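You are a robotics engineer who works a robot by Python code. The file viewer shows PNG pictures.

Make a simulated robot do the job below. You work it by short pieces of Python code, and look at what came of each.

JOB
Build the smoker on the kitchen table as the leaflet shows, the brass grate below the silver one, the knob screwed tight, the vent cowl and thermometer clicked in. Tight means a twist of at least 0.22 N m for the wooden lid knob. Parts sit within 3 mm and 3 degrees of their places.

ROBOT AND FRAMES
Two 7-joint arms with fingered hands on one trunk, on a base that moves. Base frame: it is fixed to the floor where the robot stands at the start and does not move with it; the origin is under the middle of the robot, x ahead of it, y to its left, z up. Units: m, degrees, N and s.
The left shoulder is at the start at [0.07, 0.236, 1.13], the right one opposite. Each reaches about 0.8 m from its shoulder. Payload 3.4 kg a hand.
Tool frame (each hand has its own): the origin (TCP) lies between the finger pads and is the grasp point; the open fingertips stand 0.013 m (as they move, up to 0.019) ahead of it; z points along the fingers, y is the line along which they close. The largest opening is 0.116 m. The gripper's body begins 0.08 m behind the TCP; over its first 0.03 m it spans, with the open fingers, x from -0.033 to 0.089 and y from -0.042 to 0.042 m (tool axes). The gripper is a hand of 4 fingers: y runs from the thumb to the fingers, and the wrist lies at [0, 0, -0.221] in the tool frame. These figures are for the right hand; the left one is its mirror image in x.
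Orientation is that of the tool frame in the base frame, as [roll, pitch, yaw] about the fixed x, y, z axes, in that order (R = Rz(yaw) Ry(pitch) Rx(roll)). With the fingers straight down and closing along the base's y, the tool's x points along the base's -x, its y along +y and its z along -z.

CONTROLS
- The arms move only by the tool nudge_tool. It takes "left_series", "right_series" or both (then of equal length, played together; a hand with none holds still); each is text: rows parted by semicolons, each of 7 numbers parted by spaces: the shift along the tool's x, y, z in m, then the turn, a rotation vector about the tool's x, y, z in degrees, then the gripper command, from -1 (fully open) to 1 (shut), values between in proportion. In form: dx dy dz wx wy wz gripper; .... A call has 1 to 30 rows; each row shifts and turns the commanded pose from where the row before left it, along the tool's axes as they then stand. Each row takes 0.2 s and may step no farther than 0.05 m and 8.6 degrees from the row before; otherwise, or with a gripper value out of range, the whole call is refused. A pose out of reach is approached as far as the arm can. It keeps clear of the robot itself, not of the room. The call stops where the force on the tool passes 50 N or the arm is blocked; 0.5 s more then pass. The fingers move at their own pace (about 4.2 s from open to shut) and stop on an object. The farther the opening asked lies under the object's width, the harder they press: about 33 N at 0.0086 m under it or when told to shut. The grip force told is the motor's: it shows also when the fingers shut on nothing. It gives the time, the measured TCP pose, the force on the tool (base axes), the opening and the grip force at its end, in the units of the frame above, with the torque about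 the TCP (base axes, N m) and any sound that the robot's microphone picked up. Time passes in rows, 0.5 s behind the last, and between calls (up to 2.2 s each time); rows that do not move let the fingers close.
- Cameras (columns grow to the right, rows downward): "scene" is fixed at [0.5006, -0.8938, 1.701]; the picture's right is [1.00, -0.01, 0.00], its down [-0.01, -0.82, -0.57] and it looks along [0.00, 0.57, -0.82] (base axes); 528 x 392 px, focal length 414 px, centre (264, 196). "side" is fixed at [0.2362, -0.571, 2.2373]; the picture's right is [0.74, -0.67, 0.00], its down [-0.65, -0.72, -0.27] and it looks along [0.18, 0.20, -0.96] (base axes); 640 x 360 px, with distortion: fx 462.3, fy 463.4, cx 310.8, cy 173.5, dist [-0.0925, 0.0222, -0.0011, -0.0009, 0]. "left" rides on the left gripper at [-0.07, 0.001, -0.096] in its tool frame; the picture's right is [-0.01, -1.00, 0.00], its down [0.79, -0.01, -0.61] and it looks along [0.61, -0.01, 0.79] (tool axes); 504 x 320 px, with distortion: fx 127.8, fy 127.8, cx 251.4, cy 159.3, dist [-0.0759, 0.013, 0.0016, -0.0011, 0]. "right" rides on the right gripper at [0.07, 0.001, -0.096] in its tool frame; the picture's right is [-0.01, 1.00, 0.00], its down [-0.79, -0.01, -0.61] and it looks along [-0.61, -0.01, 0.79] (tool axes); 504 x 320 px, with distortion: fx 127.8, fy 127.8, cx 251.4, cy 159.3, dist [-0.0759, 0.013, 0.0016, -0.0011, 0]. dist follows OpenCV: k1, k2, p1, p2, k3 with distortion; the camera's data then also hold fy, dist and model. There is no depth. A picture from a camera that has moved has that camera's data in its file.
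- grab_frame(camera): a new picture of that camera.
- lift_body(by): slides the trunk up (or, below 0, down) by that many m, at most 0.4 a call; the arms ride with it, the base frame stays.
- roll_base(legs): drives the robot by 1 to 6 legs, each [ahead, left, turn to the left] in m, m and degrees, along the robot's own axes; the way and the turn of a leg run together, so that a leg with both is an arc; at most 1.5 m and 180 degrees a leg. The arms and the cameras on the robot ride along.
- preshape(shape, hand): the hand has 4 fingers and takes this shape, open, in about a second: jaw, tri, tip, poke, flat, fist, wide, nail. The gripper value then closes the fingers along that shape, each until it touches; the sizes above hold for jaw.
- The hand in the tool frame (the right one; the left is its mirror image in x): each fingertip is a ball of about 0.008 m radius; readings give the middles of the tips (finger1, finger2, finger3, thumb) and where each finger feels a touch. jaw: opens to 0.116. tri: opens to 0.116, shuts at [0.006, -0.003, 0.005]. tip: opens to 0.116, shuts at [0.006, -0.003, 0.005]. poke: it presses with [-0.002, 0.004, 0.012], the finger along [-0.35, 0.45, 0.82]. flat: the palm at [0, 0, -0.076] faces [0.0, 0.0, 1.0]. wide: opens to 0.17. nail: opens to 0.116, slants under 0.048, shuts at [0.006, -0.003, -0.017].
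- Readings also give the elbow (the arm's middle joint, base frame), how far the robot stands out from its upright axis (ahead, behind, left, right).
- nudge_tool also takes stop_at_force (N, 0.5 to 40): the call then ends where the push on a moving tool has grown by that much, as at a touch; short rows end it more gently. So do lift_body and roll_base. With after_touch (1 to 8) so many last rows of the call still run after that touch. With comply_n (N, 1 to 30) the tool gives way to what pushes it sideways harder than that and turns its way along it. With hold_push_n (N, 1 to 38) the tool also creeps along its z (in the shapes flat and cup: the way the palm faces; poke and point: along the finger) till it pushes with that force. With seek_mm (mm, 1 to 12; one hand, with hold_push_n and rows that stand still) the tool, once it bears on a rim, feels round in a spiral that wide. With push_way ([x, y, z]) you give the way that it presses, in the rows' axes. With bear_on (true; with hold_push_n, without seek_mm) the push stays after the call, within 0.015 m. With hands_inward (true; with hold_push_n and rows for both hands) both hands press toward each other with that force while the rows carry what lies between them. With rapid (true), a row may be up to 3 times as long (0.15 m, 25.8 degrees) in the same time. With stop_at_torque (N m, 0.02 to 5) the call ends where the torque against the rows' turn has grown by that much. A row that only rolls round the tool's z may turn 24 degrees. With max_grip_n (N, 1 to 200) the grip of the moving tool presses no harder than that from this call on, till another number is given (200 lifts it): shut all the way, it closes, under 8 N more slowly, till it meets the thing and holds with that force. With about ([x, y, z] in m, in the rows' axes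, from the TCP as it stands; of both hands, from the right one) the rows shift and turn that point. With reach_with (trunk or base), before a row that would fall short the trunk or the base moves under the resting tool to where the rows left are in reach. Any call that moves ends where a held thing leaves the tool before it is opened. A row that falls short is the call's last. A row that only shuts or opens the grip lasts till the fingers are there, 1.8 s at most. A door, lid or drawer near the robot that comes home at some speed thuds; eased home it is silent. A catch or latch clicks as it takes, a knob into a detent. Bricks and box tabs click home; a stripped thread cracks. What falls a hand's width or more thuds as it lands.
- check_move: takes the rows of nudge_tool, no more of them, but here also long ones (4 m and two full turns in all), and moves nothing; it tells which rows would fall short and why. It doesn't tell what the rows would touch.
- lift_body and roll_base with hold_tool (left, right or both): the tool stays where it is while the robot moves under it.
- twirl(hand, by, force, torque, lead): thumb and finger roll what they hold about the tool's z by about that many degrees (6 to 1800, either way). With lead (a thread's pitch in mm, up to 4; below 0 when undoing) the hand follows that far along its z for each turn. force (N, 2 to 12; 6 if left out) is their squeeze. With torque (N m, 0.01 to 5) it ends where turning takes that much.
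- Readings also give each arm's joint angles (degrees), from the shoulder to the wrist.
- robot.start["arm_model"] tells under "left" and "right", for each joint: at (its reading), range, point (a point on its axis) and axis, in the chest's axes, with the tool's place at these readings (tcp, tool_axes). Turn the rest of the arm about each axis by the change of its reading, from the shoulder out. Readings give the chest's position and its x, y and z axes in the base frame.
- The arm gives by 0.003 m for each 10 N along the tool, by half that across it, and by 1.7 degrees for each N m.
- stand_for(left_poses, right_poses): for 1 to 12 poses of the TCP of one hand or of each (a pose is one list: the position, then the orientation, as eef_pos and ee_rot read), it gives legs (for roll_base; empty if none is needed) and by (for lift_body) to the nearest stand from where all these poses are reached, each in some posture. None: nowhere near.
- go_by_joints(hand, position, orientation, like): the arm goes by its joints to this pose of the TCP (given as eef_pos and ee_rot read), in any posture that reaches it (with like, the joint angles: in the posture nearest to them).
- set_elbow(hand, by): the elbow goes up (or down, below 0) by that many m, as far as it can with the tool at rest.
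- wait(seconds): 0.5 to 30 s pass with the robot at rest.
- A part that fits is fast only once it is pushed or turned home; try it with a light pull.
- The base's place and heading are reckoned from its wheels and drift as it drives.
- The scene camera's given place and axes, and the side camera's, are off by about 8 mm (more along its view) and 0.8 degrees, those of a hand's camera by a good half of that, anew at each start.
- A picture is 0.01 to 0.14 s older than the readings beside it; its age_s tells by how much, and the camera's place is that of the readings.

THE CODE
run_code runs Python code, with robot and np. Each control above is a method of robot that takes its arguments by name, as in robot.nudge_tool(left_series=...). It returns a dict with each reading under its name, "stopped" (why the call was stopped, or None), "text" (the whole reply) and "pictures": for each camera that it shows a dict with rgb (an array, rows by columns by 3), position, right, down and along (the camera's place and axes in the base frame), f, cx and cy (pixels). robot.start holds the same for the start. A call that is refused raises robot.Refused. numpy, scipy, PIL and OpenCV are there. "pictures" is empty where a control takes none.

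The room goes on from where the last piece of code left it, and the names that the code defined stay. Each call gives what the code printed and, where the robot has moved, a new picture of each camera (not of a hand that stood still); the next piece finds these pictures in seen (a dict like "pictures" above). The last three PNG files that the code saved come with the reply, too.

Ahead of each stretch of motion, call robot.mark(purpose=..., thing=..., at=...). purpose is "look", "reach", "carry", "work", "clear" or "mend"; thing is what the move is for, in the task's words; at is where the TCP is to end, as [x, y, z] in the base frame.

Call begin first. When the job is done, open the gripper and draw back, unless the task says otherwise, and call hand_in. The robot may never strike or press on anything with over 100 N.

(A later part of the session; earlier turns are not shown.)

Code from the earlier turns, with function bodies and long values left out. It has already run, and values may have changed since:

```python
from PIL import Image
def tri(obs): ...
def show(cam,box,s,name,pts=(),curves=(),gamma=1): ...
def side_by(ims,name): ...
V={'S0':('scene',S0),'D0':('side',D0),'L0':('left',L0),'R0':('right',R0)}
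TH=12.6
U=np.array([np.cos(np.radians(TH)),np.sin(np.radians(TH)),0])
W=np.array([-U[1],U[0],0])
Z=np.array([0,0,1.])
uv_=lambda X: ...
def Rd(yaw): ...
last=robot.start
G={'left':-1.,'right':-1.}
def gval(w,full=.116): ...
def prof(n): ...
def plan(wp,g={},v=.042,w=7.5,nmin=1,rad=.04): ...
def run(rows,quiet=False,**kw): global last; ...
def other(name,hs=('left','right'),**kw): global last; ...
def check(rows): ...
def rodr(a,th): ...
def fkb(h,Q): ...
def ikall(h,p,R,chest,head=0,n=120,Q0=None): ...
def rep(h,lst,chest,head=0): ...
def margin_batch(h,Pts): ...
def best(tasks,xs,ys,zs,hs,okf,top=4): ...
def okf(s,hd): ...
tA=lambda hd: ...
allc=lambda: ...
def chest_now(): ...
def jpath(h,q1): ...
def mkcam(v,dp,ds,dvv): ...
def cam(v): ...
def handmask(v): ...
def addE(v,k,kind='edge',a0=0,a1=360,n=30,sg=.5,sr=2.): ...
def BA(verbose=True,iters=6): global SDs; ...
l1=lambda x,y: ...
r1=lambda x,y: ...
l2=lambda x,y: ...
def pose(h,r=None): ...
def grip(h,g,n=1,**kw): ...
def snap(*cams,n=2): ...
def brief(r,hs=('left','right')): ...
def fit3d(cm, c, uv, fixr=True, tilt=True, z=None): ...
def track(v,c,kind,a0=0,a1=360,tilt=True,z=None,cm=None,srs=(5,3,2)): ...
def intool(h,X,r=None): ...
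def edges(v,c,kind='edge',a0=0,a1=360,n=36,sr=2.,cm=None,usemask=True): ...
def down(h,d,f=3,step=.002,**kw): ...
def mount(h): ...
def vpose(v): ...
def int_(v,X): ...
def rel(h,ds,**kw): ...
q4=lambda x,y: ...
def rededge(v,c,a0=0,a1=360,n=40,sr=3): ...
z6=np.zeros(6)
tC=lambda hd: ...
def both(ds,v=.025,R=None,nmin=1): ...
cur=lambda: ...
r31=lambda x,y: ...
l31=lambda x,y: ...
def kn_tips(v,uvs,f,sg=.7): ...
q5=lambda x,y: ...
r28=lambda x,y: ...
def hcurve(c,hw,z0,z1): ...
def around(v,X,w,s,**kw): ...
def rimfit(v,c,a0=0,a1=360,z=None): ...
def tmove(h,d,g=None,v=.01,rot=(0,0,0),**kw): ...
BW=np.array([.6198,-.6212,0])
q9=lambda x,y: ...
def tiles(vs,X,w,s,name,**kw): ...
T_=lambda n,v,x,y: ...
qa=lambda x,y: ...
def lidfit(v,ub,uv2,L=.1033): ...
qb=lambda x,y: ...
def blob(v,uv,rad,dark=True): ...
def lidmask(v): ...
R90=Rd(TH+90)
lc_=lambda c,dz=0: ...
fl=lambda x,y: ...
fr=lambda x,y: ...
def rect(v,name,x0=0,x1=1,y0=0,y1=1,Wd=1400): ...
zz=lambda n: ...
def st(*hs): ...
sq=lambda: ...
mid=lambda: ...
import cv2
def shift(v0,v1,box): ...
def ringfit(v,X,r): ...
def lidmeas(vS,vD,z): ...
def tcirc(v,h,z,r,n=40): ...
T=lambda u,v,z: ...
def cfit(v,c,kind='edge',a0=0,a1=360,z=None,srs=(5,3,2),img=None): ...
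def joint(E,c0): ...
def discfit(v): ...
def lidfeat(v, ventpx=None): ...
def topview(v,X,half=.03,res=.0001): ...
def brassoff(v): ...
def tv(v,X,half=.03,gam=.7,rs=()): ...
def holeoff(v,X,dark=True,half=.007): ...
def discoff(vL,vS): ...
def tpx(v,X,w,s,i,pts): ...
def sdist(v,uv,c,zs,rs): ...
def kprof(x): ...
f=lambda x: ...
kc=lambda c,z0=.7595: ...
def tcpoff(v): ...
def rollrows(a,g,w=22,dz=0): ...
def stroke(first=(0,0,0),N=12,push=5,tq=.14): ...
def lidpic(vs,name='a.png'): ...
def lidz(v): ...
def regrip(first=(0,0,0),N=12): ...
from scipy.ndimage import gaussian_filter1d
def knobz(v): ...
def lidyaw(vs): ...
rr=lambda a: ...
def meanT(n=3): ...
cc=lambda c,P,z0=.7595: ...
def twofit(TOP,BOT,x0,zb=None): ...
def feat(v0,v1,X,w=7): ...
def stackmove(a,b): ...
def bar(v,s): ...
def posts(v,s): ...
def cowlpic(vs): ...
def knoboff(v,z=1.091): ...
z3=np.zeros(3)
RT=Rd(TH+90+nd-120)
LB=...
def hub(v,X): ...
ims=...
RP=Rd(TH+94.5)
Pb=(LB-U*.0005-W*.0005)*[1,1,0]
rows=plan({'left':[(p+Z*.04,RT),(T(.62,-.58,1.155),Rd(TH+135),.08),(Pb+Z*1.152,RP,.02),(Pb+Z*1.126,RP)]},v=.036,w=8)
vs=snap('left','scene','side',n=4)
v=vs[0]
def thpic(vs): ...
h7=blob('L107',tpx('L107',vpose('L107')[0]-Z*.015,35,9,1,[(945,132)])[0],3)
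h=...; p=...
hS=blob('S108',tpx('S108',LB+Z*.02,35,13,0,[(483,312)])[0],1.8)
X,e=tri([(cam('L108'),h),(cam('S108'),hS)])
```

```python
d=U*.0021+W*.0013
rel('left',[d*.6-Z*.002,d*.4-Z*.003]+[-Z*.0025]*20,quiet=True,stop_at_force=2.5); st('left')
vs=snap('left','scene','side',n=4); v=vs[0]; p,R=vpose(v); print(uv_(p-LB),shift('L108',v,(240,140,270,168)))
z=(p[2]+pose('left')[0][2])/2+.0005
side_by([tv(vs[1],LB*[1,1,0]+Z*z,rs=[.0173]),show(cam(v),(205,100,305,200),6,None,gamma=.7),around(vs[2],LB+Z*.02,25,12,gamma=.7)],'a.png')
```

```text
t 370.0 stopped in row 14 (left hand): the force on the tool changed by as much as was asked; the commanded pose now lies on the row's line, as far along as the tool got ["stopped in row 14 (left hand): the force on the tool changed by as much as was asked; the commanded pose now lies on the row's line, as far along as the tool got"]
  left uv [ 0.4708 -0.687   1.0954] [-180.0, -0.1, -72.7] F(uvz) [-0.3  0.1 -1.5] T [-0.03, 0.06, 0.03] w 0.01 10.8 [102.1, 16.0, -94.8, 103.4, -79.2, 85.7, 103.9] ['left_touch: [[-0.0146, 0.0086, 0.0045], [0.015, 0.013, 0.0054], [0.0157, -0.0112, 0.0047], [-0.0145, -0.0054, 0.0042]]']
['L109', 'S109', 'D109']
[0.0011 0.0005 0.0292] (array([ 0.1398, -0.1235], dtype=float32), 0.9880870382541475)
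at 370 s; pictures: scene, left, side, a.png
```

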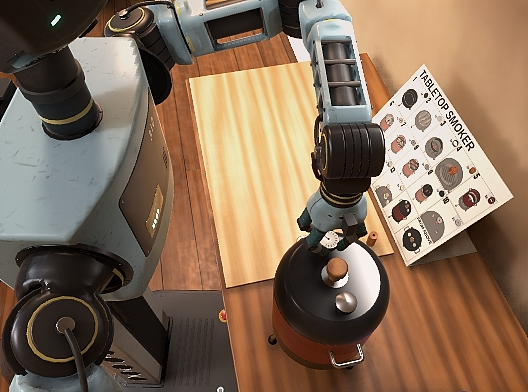

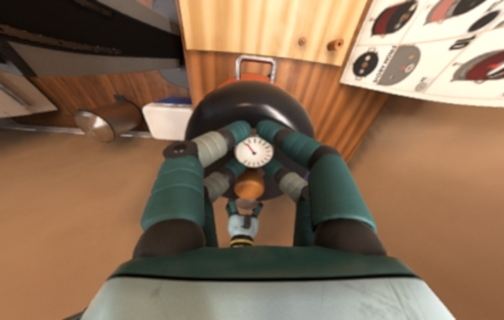

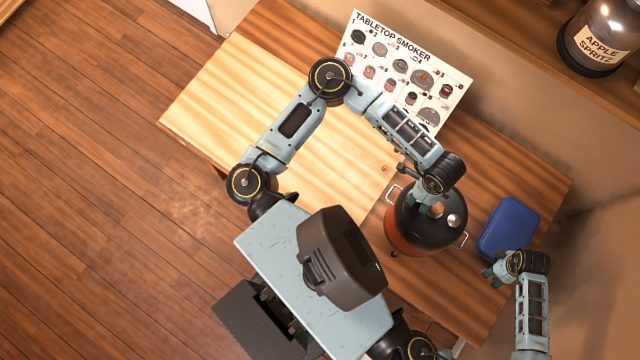

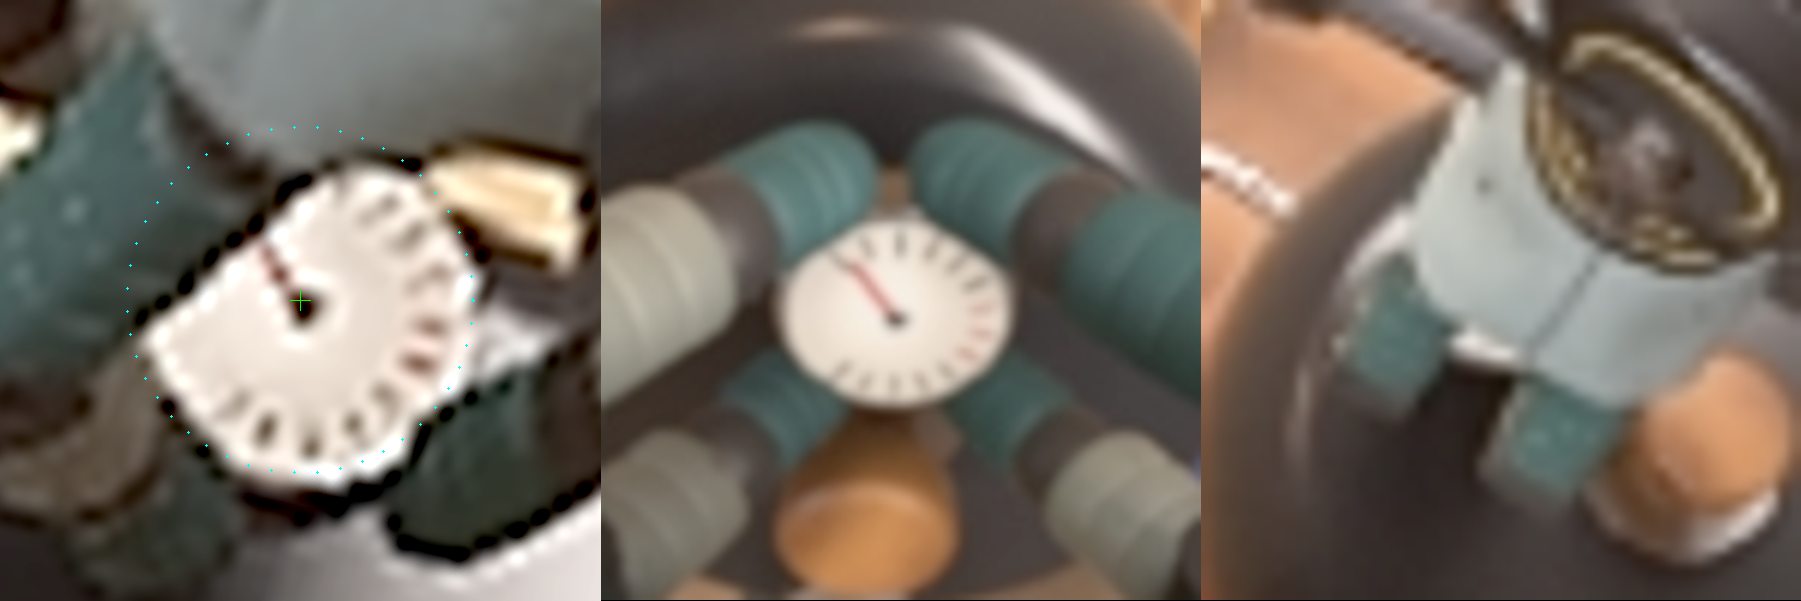

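```python
rel('left',[-Z*.0017]*13,quiet=True,stop_at_force=4); st('left')
vs=snap('left','scene','side',n=4); v=vs[0]; p,R=vpose(v); print(uv_(p-LB),shift('L108',v,(240,140,270,168)))
z=(p[2]+pose('left')[0][2])/2+.0005
side_by([tv(vs[1],LB*[1,1,0]+Z*z,rs=[.0173]),show(cam(v),(205,100,305,200),6,None,gamma=.7),around(vs[2],LB+Z*.02,25,12,gamma=.7)],'a.png')
```

```text
t 372.0 stopped in row 7 (left hand): the force on the tool changed by as much as was asked; the commanded pose now lies on the row's line, as far along as the tool got ["stopped in row 7 (left hand): the force on the tool changed by as much as was asked; the commanded pose now lies on the row's line, as far along as the tool got"]
  left uv [ 0.4717 -0.6879  1.089 ] [-180.0, -0.1, -72.7] F(uvz) [-1.   0.7 -2.4] T [0.01, -0.01, 0.01] w 0.0103 10.3 [101.5, 15.9, -95.3, 103.4, -79.9, 85.2, 104.0] ['left_touch: [[-0.0143, 0.009, 0.0035], [0.0155, 0.012, 0.0045], [0.0144, -0.0112, 0.0044], [-0.0153, -0.0061, 0.0038]]']
['L110', 'S110', 'D110']
[0.0003 0.0012 0.023 ] (array([ 0.1553, -0.0586], dtype=float32), 0.9830208396973856)
at 372 s; pictures: scene, left, side, a.png
```

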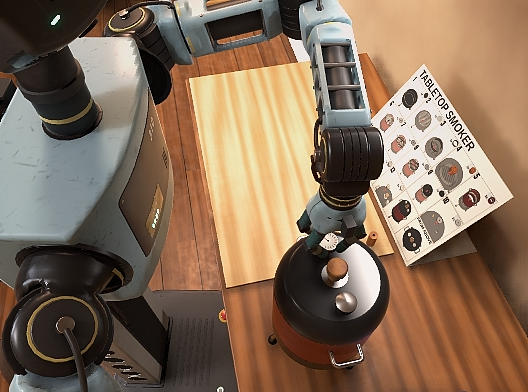

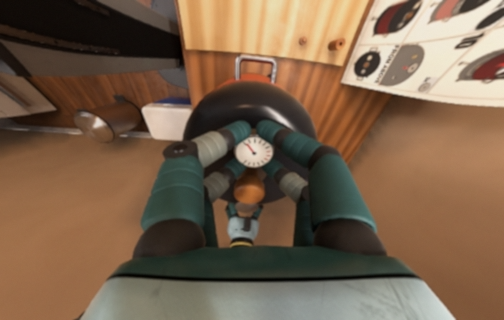

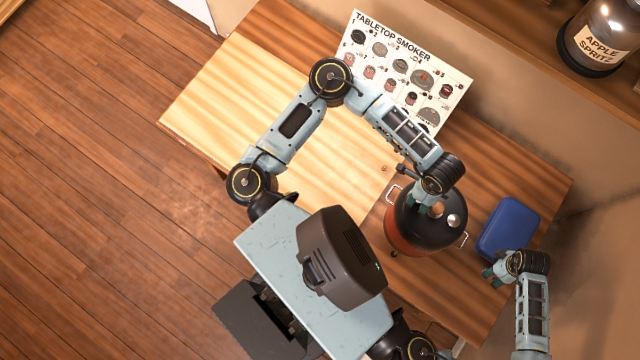

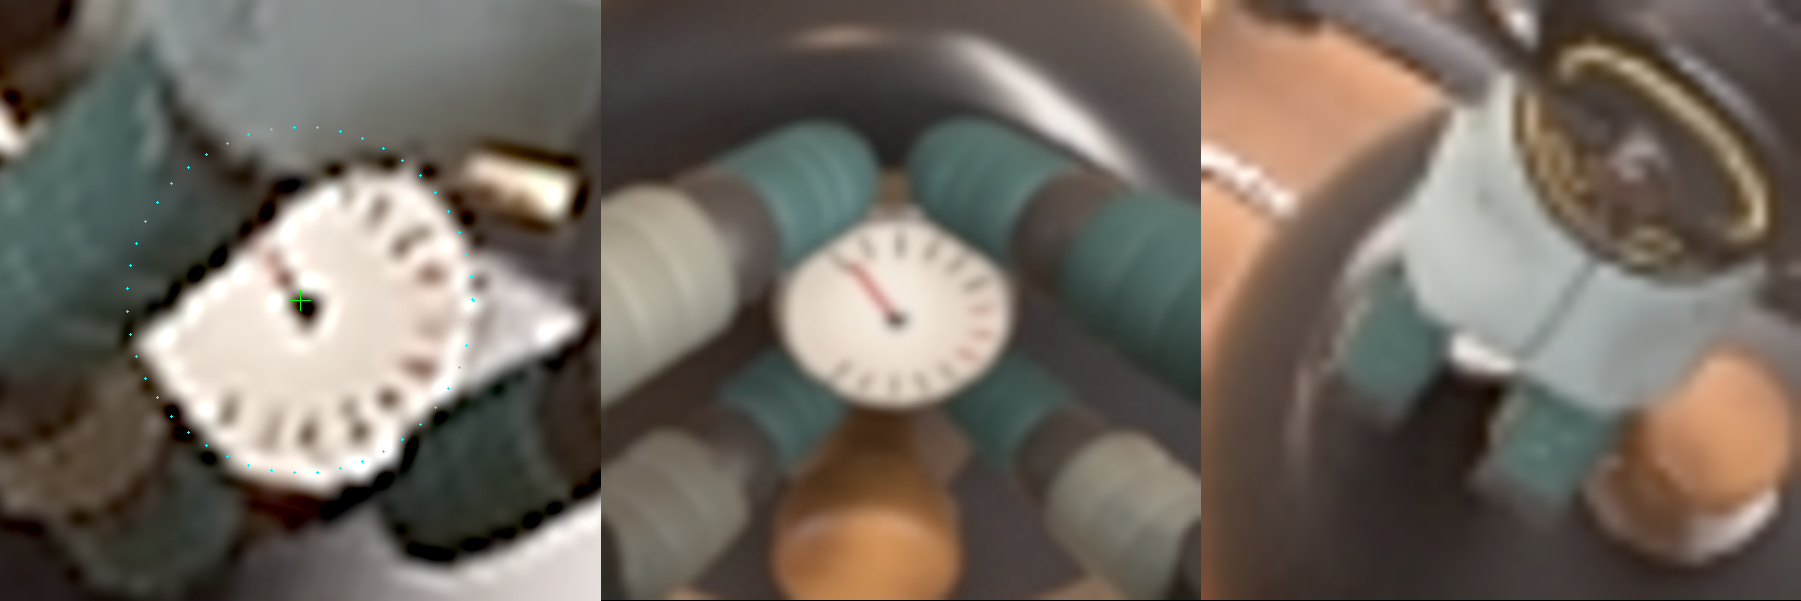

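```python
robot.mark(purpose='work',thing='thermometer',at=list(map(float,LB*[1,1,0]+Z*1.083)))
rel('left',[z3]*7,quiet=True,hold_push_n=10,max_grip_n=15); st('left')
vs=snap('left','scene','side',n=4); v=vs[0]; p,R=vpose(v); print(uv_(p-LB),shift('L108',v,(240,140,270,168)))
z=(p[2]+pose('left')[0][2])/2+.0005
side_by([tv(vs[1],LB*[1,1,0]+Z*z,rs=[.0173]),show(cam(v),(205,100,305,200),6,None,gamma=.7),around(vs[2],LB+Z*.02,25,12,gamma=.7)],'a.png')
```

```text
t 373.6 None []
  left uv [ 0.4711 -0.6877  1.0832] [-180.0, -0.3, -72.5] F(uvz) [-1.3  1.4  7. ] T [0.01, 0.06, 0.01] w 0.0107 15.3 [100.9, 15.9, -95.8, 103.3, -80.6, 84.6, 103.9] ['left_touch: [[-0.0137, 0.009, 0.0031], [0.0149, 0.0111, 0.0037], [0.0146, -0.0108, 0.0034], [-0.0156, -0.0051, 0.0035]]']
['L111', 'S111', 'D111']
[0.0004 0.001  0.0177] (array([0.2927, 0.4477], dtype=float32), 0.9656309794473603)
at 374 s; pictures: scene, left, side, a.png
```

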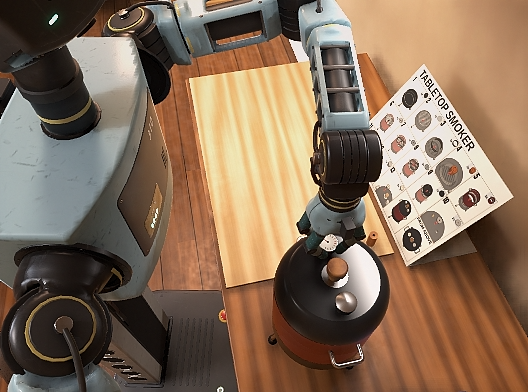

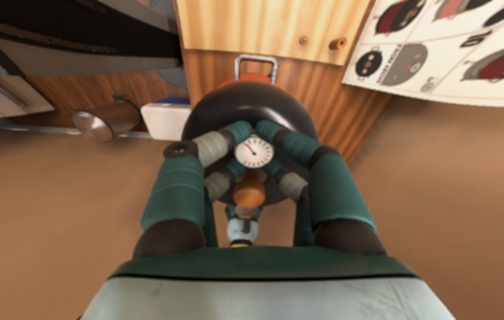

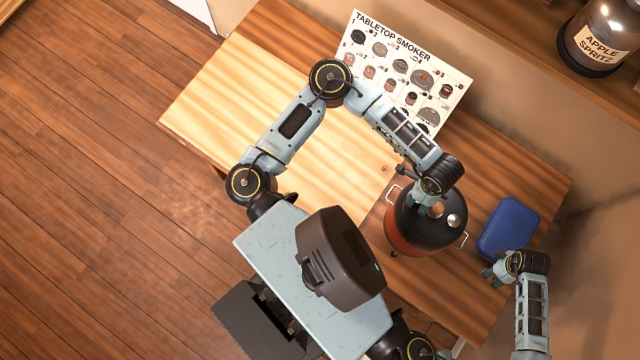

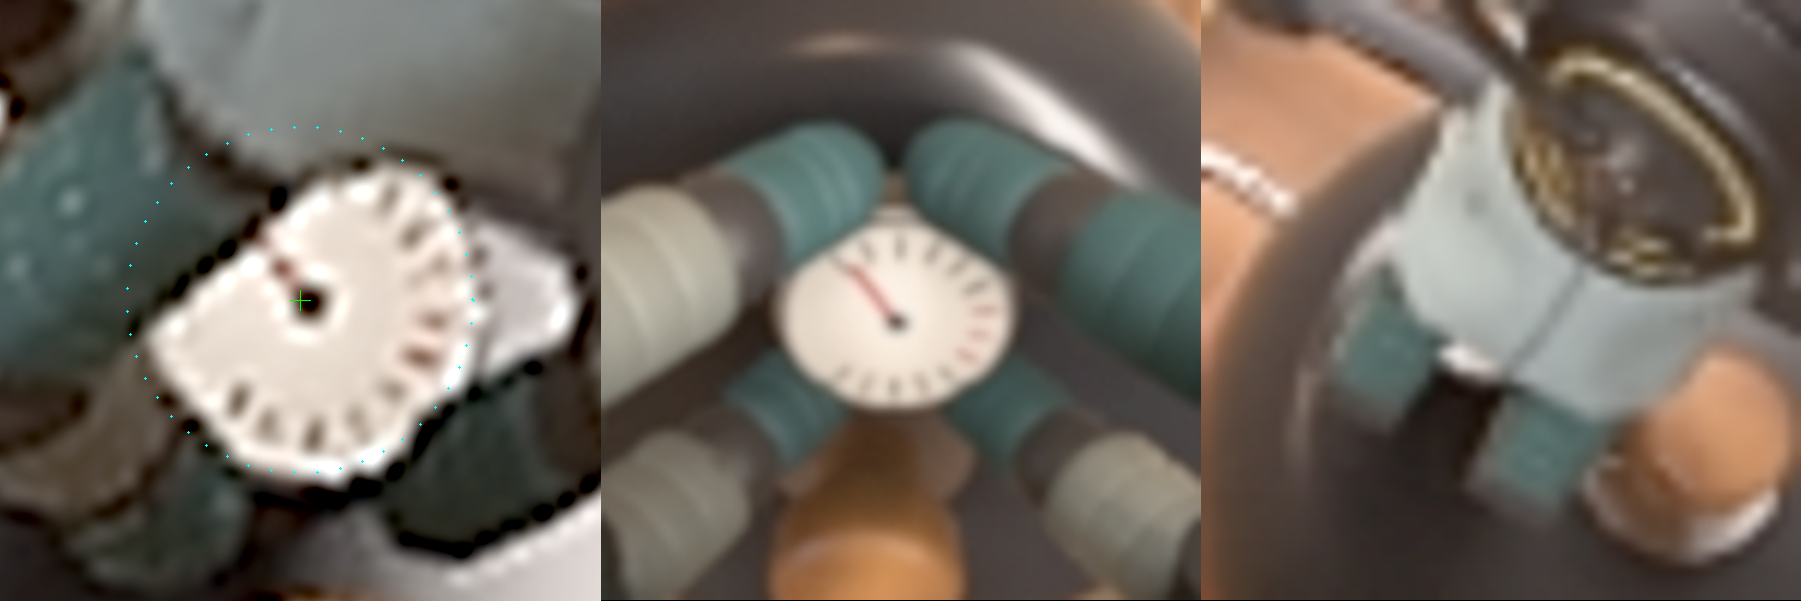

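```python
rel('left',[-U*.0004+W*.0003]+[z3]*8,quiet=True,hold_push_n=13,max_grip_n=18); st('left')
vs=snap('left','scene','side',n=4); v=vs[0]; p,R=vpose(v); print(uv_(p-LB),shift('L108',v,(240,140,270,168)))
z=(p[2]+pose('left')[0][2])/2+.0005
side_by([tv(vs[1],LB*[1,1,0]+Z*z,rs=[.0173]),show(cam(v),(205,100,305,200),6,None,gamma=.7),around(vs[2],LB+Z*.02,25,12,gamma=.7)],'a.png')
```

```text
t 375.6 None ['heard: snap']
  left uv [ 0.4708 -0.6876  1.0765] [-179.9, -0.4, -72.6] F(uvz) [-0.4 -1.4 11.1] T [-0.06, -0.01, -0.01] w 0.0107 18.6 [100.3, 16.0, -96.5, 103.7, -81.6, 83.7, 104.2] ['left_touch: [[-0.0138, 0.0062, 0.0033], [0.0142, 0.0108, 0.0042], [0.0148, -0.0107, 0.004], [-0.0152, -0.0032, 0.0021]]']
['L112', 'S112', 'D112']
[-0.0002 -0.0002  0.0103] (array([1.0468, 1.375 ], dtype=float32), 0.9480658955616136)
at 376 s; pictures: scene, left, side, a.png
```

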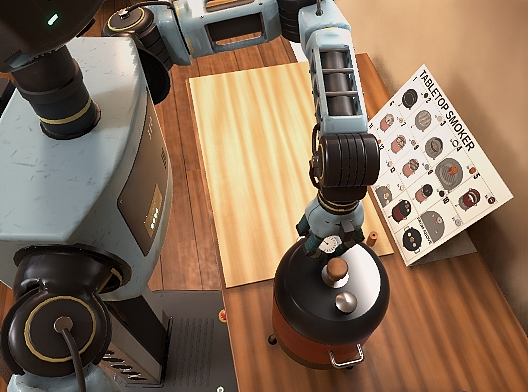

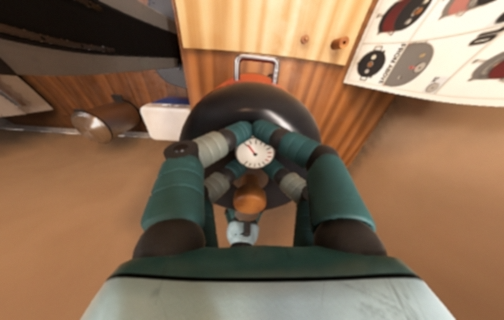

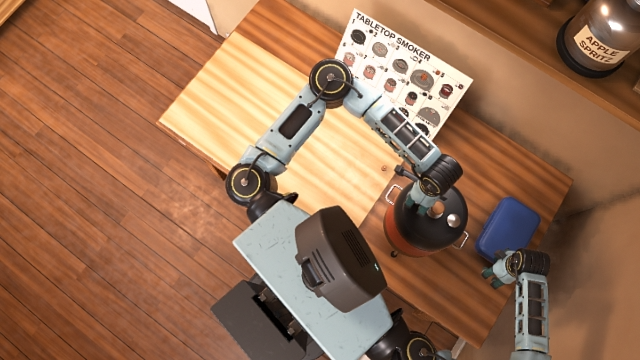

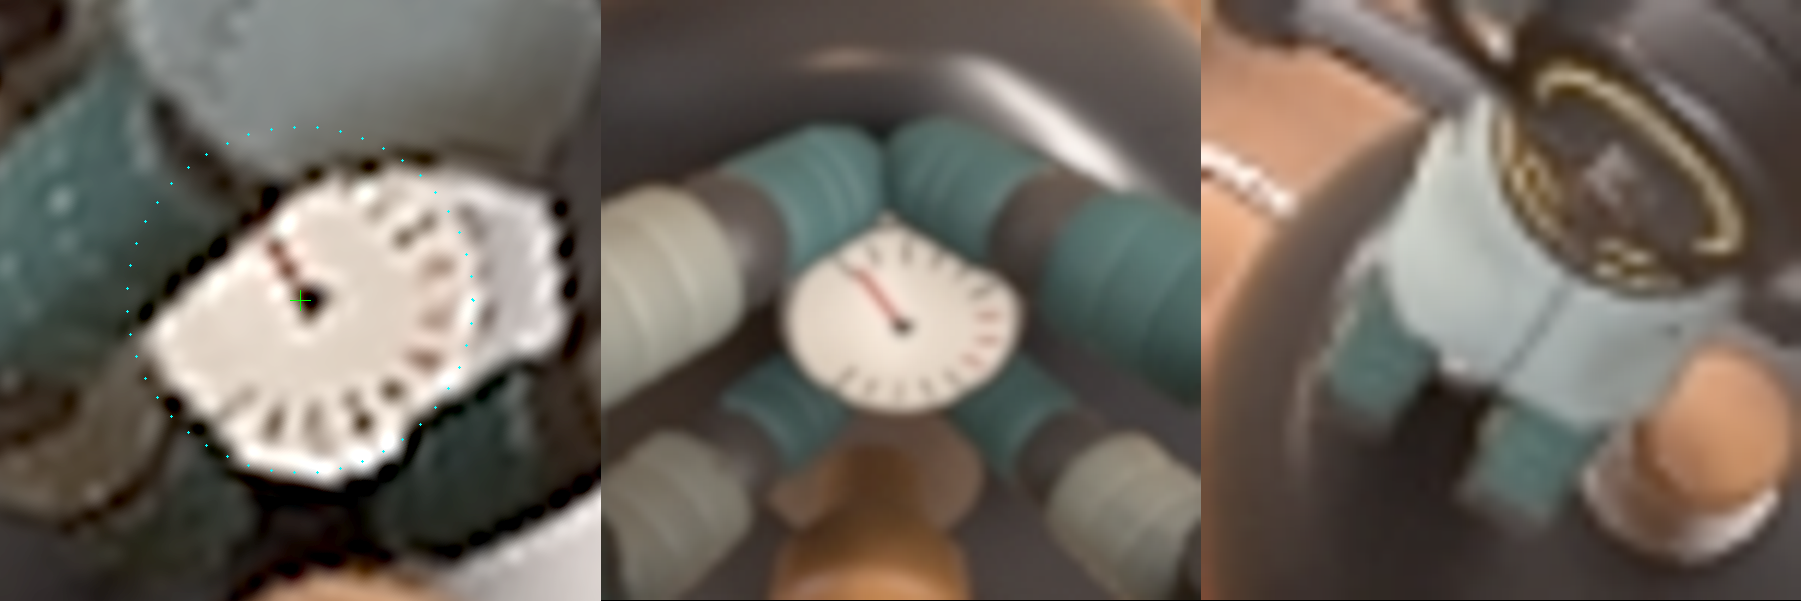

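```python
R=pose('left')[1]; row=lambda d,a=0:np.r_[R.T@d,0,0,a,1]
run({'left':[row(Z*.0025),row(Z*.0025),row(Z*.0012-U*.0006,-.2),row(Z*.0008-U*.0008,-.3)]+[row(z3)]*3},quiet=True); st('left')
vs=snap('left','scene','side',n=4); v=vs[0]; p,R=vpose(v); print(uv_(p-LB),'dial',shift('L112',v,(240,140,270,168)),'knob',shift('L112',v,(232,176,270,215)))
```

```text
t 377.1 None []
  left uv [ 0.4699 -0.6862  1.0789] [-179.9, -0.2, -72.1] F(uvz) [-0.5  0.3 -2.8] T [-0.03, -0.04, -0.05] w 0.0107 17.8 [100.5, 16.0, -96.3, 103.9, -81.2, 84.0, 104.9] ['left_touch: [[-0.0145, 0.0066, 0.003], [0.0151, 0.01, 0.0037], [0.0151, -0.0113, 0.0036], [-0.0164, -0.0029, 0.0018]]']
['L113', 'S113', 'D113']
[-0.0009  0.0011  0.0117] dial (array([ 0.0188, -0.3982], dtype=float32), 0.9783921353466345) knob (array([-0.2823, -0.5976], dtype=float32), 0.9950164642254739)
at 377 s; pictures: scene, side
```

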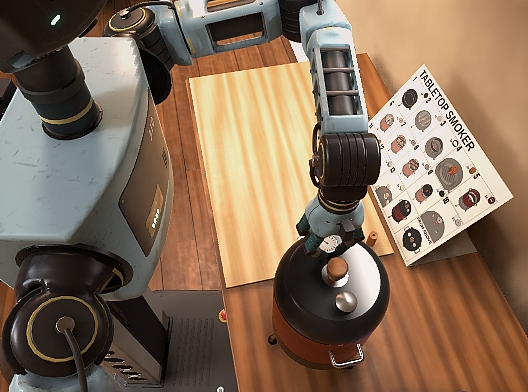

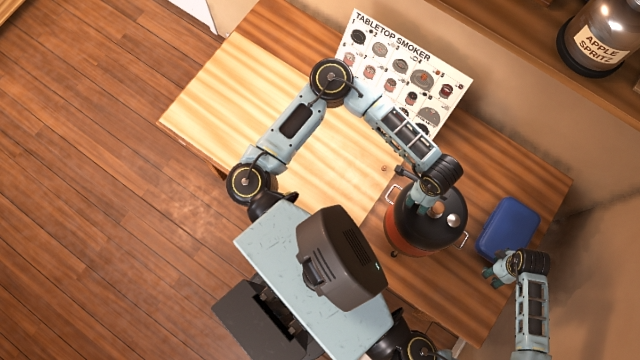

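```python
end=T(.52,-.50,1.12)
robot.mark(purpose='clear',thing='thermometer',at=list(map(float,end)))
g=gval(.04)
run({'left':[np.r_[0,0,.0014,0,0,0,1],np.r_[0,0,.0006,0,0,0,1],np.r_[z6,g]]},quiet=True); st('left')
if last['left_grip_width']>.03:
    p,R=pose('left')
    rows=plan({'left':[(p*[1,1,0]+W*.004+Z*1.125,R,.02),(end,R90)]},v=.04)
    for r_ in rows['left'][3:]: r_[6]=gval(.08)
    check(rows); run(rows,quiet=True); st()
    vs=snap('left','scene','side','right',n=5)
    side_by([tv(x,BW+W*s*.052+Z*z,rs=[.017]) for x in vs[1:2] for s,z in((1,1.0765),(0,1.092),(-1,1.077))],'a.png')
    side_by([tv(x,BW+W*s*.052+Z*z,rs=[.017]) for x in vs[2:3] for s,z in((1,1.0765),(0,1.092),(-1,1.077))],'b.png')
    tiles(vs[1:3],BW+Z*1.0,80,6,'c',gamma=.8)
```

```text
t 378.6 None []
  left uv [ 0.4703 -0.6867  1.076 ] [-179.9, -0.2, -72.1] F(uvz) [ 0.5 -0.3 -0.7] T [-0.02, 0.03, -0.03] w 0.0414 0.1 [100.3, 15.9, -96.5, 103.8, -81.4, 83.9, 104.8] []
9 rows: every row is in reach
left fingertips at the last pose, as now bent (base frame): [[0.582, -0.357, 1.117], [0.591, -0.395, 1.116], [0.648, -0.381, 1.116], [0.638, -0.346, 1.116]]
t 381.1 None []
  left uv [ 0.5215 -0.5016  1.1207] [-179.9, 0.1, -77.0] F(uvz) [0.  0.  0.7] T [0.01, 0.04, 0.02] w 0.0802 0.1 [103.4, 54.8, -92.2, 122.2, -79.0, 93.2, 80.4] []
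  right uv [ 0.4687 -0.9883  0.9236] [-179.8, 0.1, -90.3] F(uvz) [ 0.9 -0.1 -0.5] T [0.0, -0.01, 0.01] w 0.0312 0.0 [59.6, 64.3, -76.7, 101.7, -105.8, 78.4, 37.7] []
['L114', 'S114', 'D114', 'R114']
at 381 s; pictures: scene, left, side, a.png, b.png, c.png
```

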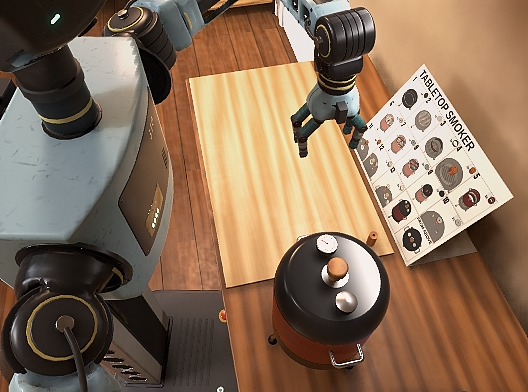

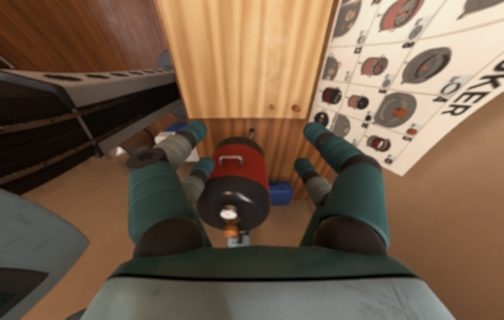

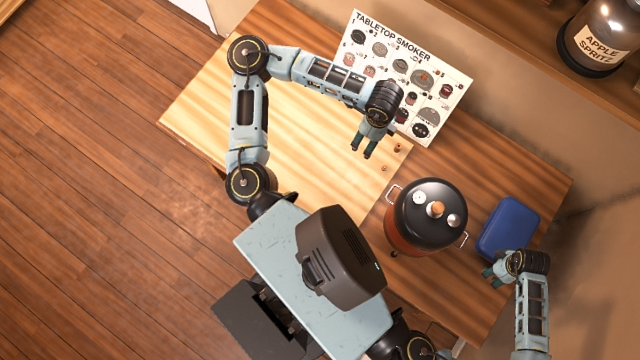

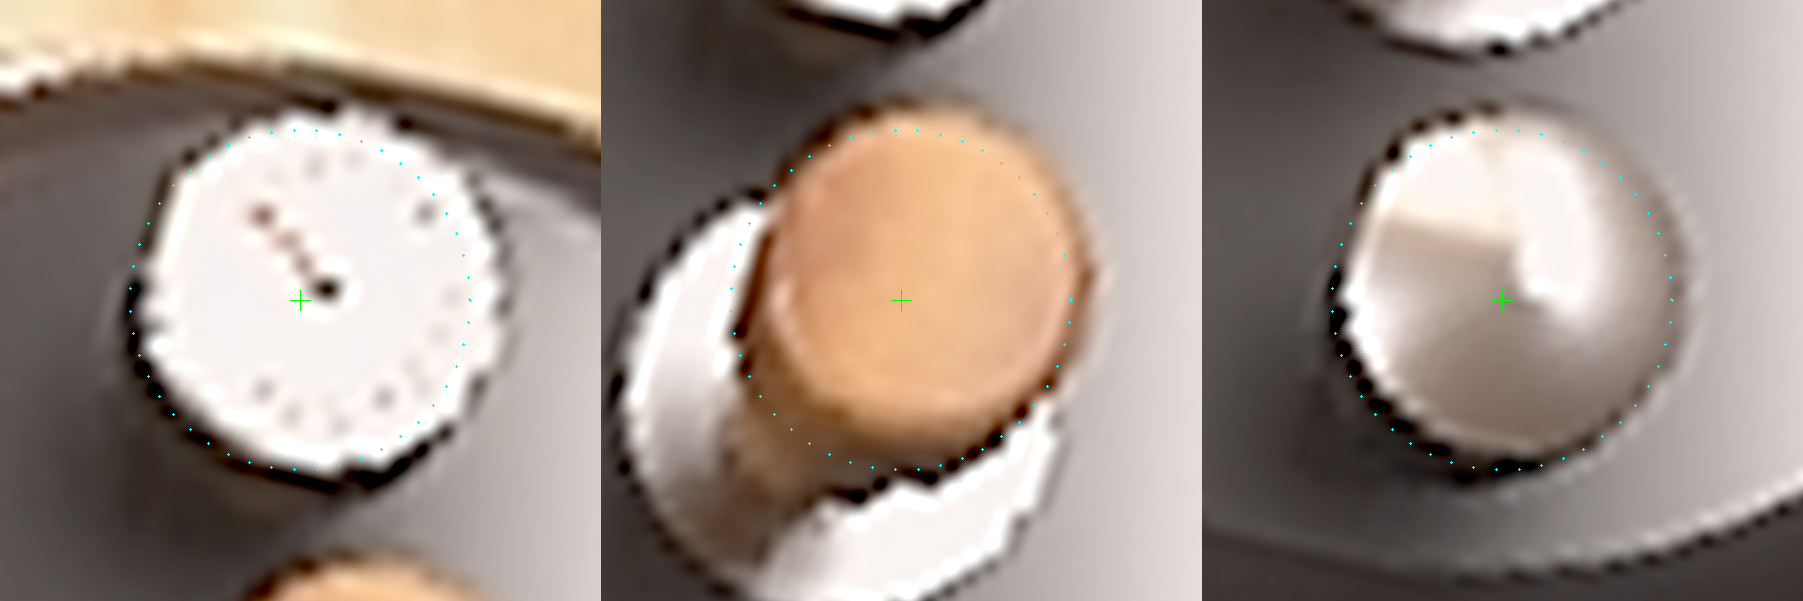

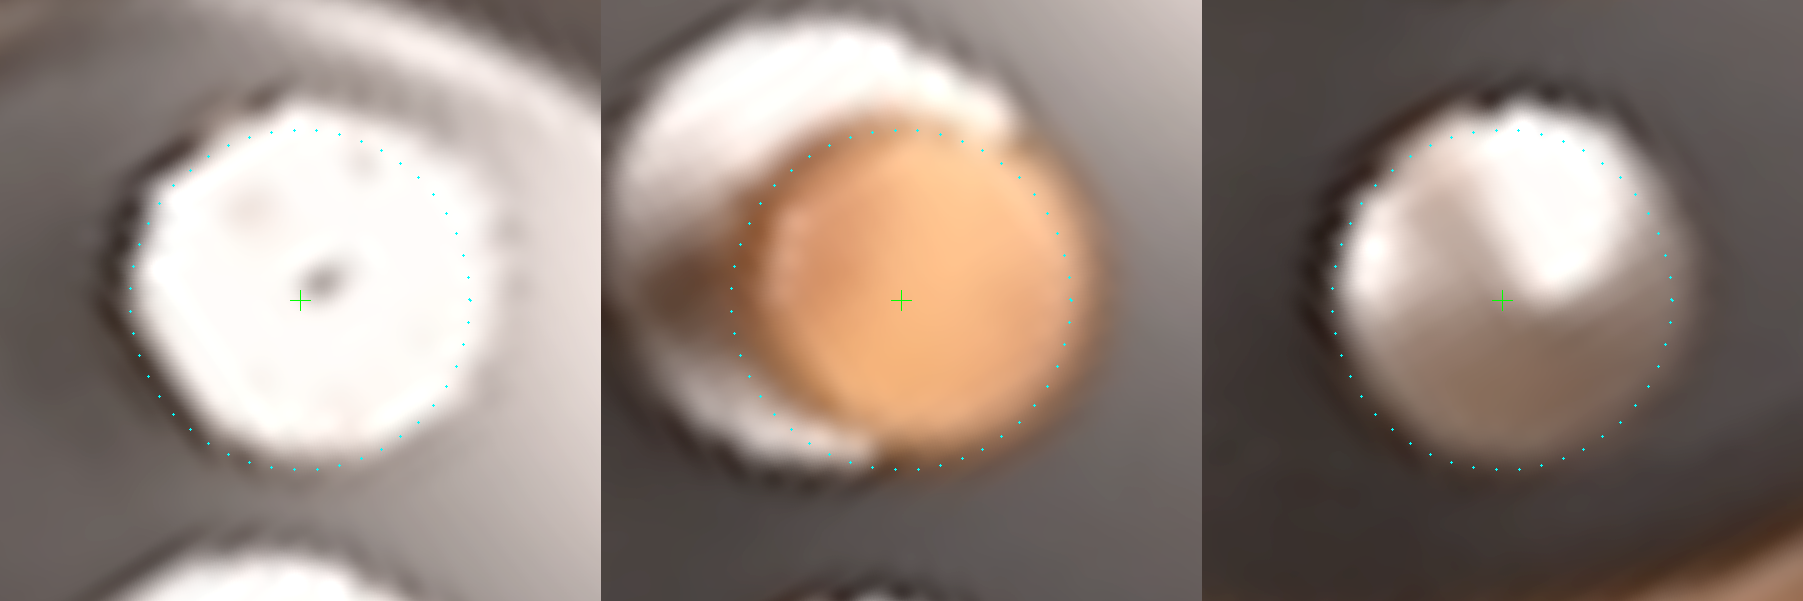

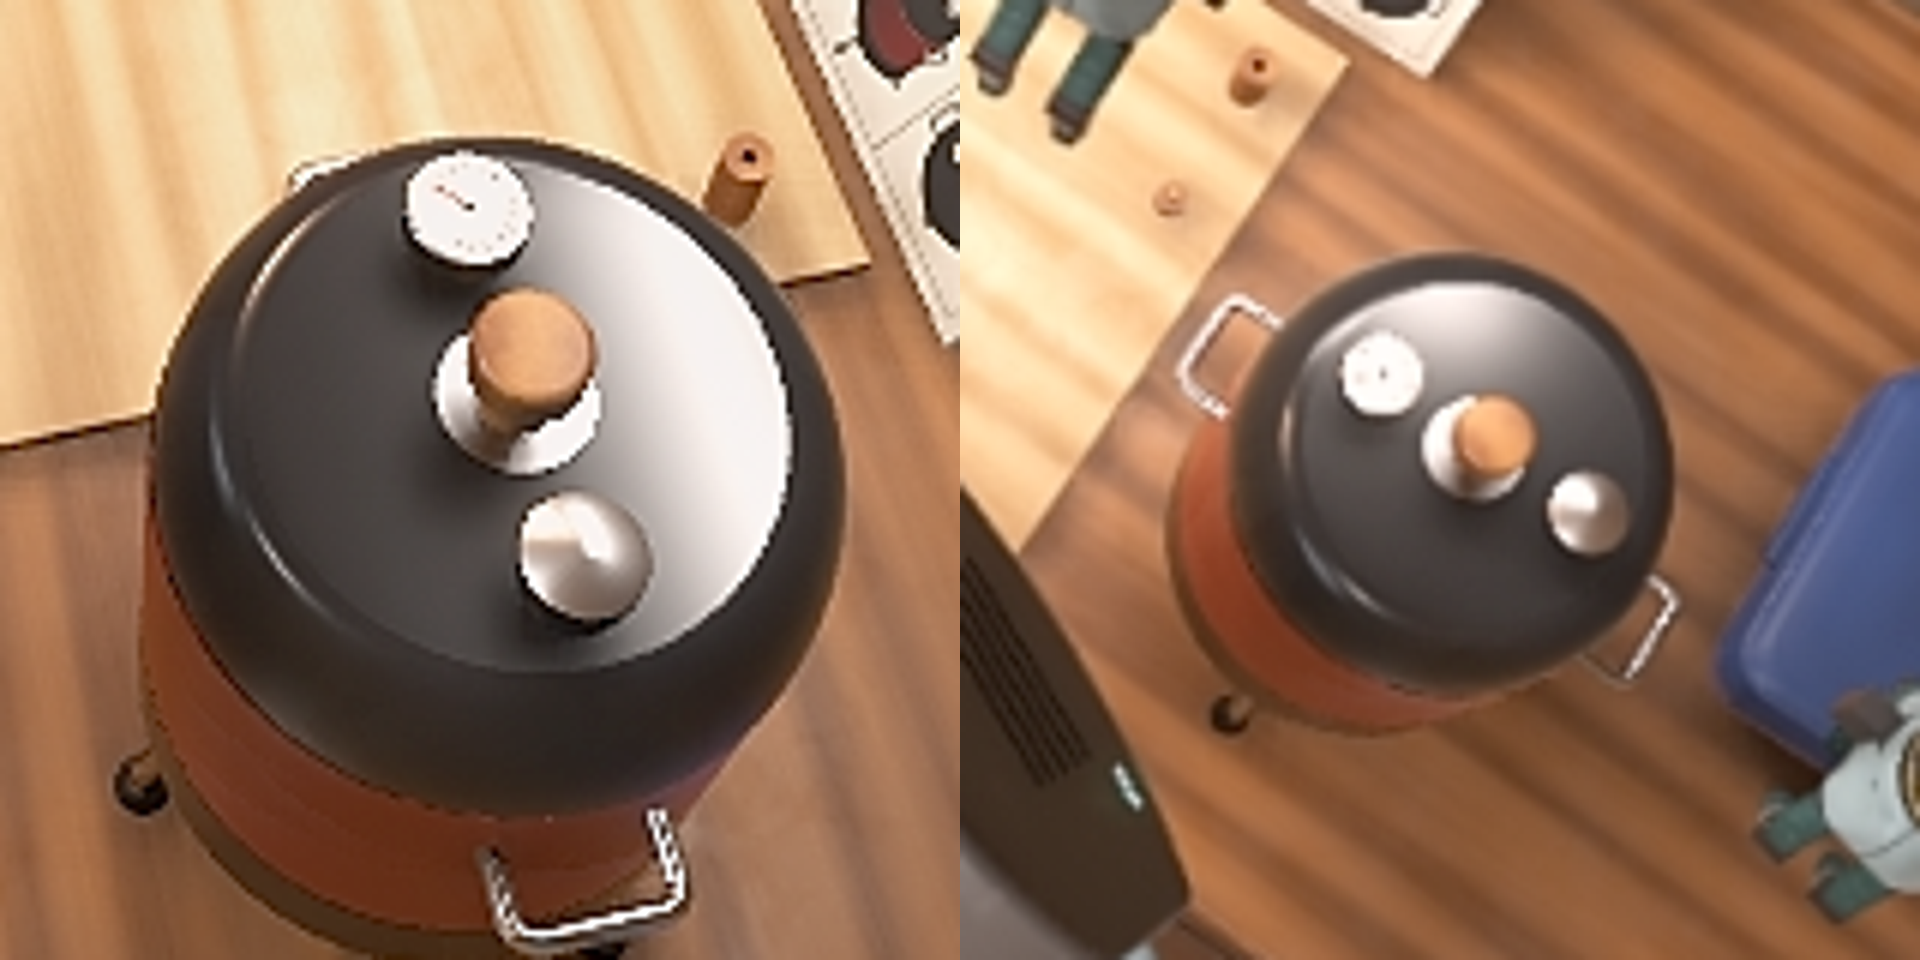

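```python
def sideview(v,half=.115,z0=.80,z1=1.08,res=.00025):
    cm=cam(v); a=(BW-cm.pos)*[1,1,0]; D=np.linalg.norm(a); a/=D; n=np.cross(a,Z)
    s=np.arange(-half,half+1e-9,res); zs=np.arange(z1,z0,-res*2); th=np.arcsin(s/D)
    P=BW+s[:,None]*(np.cos(th)[:,None]*n-np.sin(th)[:,None]*a); Q=P[None]+zs[:,None,None]*Z; q=cm.proj(Q).astype(np.float32)
    return cv2.remap(V[v][1]['rgb'],q[...,0],q[...,1],cv2.INTER_CUBIC),s,zs,uv_(n)
def silc(v):
    im,s,zs,n=sideview(v); out=[]
    for nm,za,zb in(('lid',1.017,1.027),('barrel top',.992,1.004),('barrel mid',.93,.96),('barrel low',.885,.91),('bowl',.845,.865)):
        pr=(im[(zs>za)&(zs<zb)].astype(float)/255).mean(0); g=np.linalg.norm(gaussian_filter1d(pr,3,axis=0,order=1),axis=1)
        e=[s[np.where((sg*s>.092)&(sg*s<.105),g,0).argmax()] for sg in(-1,1)]; out.append('%s %.1f (r %.1f)'%(nm,500*(e[0]+e[1]),500*(e[1]-e[0])))
    print(v,n[:2].round(2),out); return Image.fromarray((255*(im/255.)**.7).astype(np.uint8))
ims=[silc(v) for v in('S114','S70','D114','D70','L114','R114')]; silc('S94'); silc('S104')
side_by(ims[:2],'a.png'); side_by(ims[2:4],'b.png'); side_by(ims[4:],'c.png')
```

```text
S114 [ 0.82 -0.57] ['lid 0.3 (r 99.5)', 'barrel top -0.1 (r 99.6)', 'barrel mid -0.5 (r 99.3)', 'barrel low -0.2 (r 99.0)', 'bowl -0.5 (r 100.0)']
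S70 [ 0.82 -0.57] ['lid -0.4 (r 98.6)', 'barrel top -0.6 (r 99.1)', 'barrel mid 0.0 (r 99.8)', 'barrel low -0.2 (r 99.0)', 'bowl -1.5 (r 99.0)']
D114 [-0.35 -0.94] ['lid -2.6 (r 97.1)', 'barrel top -2.7 (r 97.3)', 'barrel mid -2.0 (r 96.0)', 'barrel low -0.6 (r 94.6)', 'bowl -0.7 (r 92.8)']
D70 [-0.35 -0.94] ['lid -0.5 (r 97.5)', 'barrel top -1.4 (r 98.1)', 'barrel mid -1.0 (r 96.8)', 'barrel low -0.7 (r 94.5)', 'bowl 3.4 (r 95.6)']
L114 [-0.99  0.16] ['lid -2.0 (r 94.0)', 'barrel top 4.1 (r 100.4)', 'barrel mid -4.1 (r 96.1)', 'barrel low 1.9 (r 97.9)', 'bowl 1.9 (r 97.9)']
R114 [ 1.   -0.06] ['lid -3.6 (r 97.4)', 'barrel top -2.6 (r 95.6)', 'barrel mid -4.9 (r 99.9)', 'barrel low -2.7 (r 102.0)', 'bowl -2.6 (r 102.1)']
S94 [ 0.82 -0.57] ['lid -0.9 (r 98.1)', 'barrel top -1.6 (r 98.6)', 'barrel mid -2.9 (r 96.9)', 'barrel low -0.1 (r 99.1)', 'bowl -0.4 (r 100.1)']
S104 [ 0.82 -0.57] ['lid 0.3 (r 99.3)', 'barrel top -0.4 (r 99.9)', 'barrel mid -0.4 (r 99.4)', 'barrel low -0.1 (r 99.1)', 'bowl -0.4 (r 100.1)']
at 381 s; pictures: a.png, b.png, c.png
```

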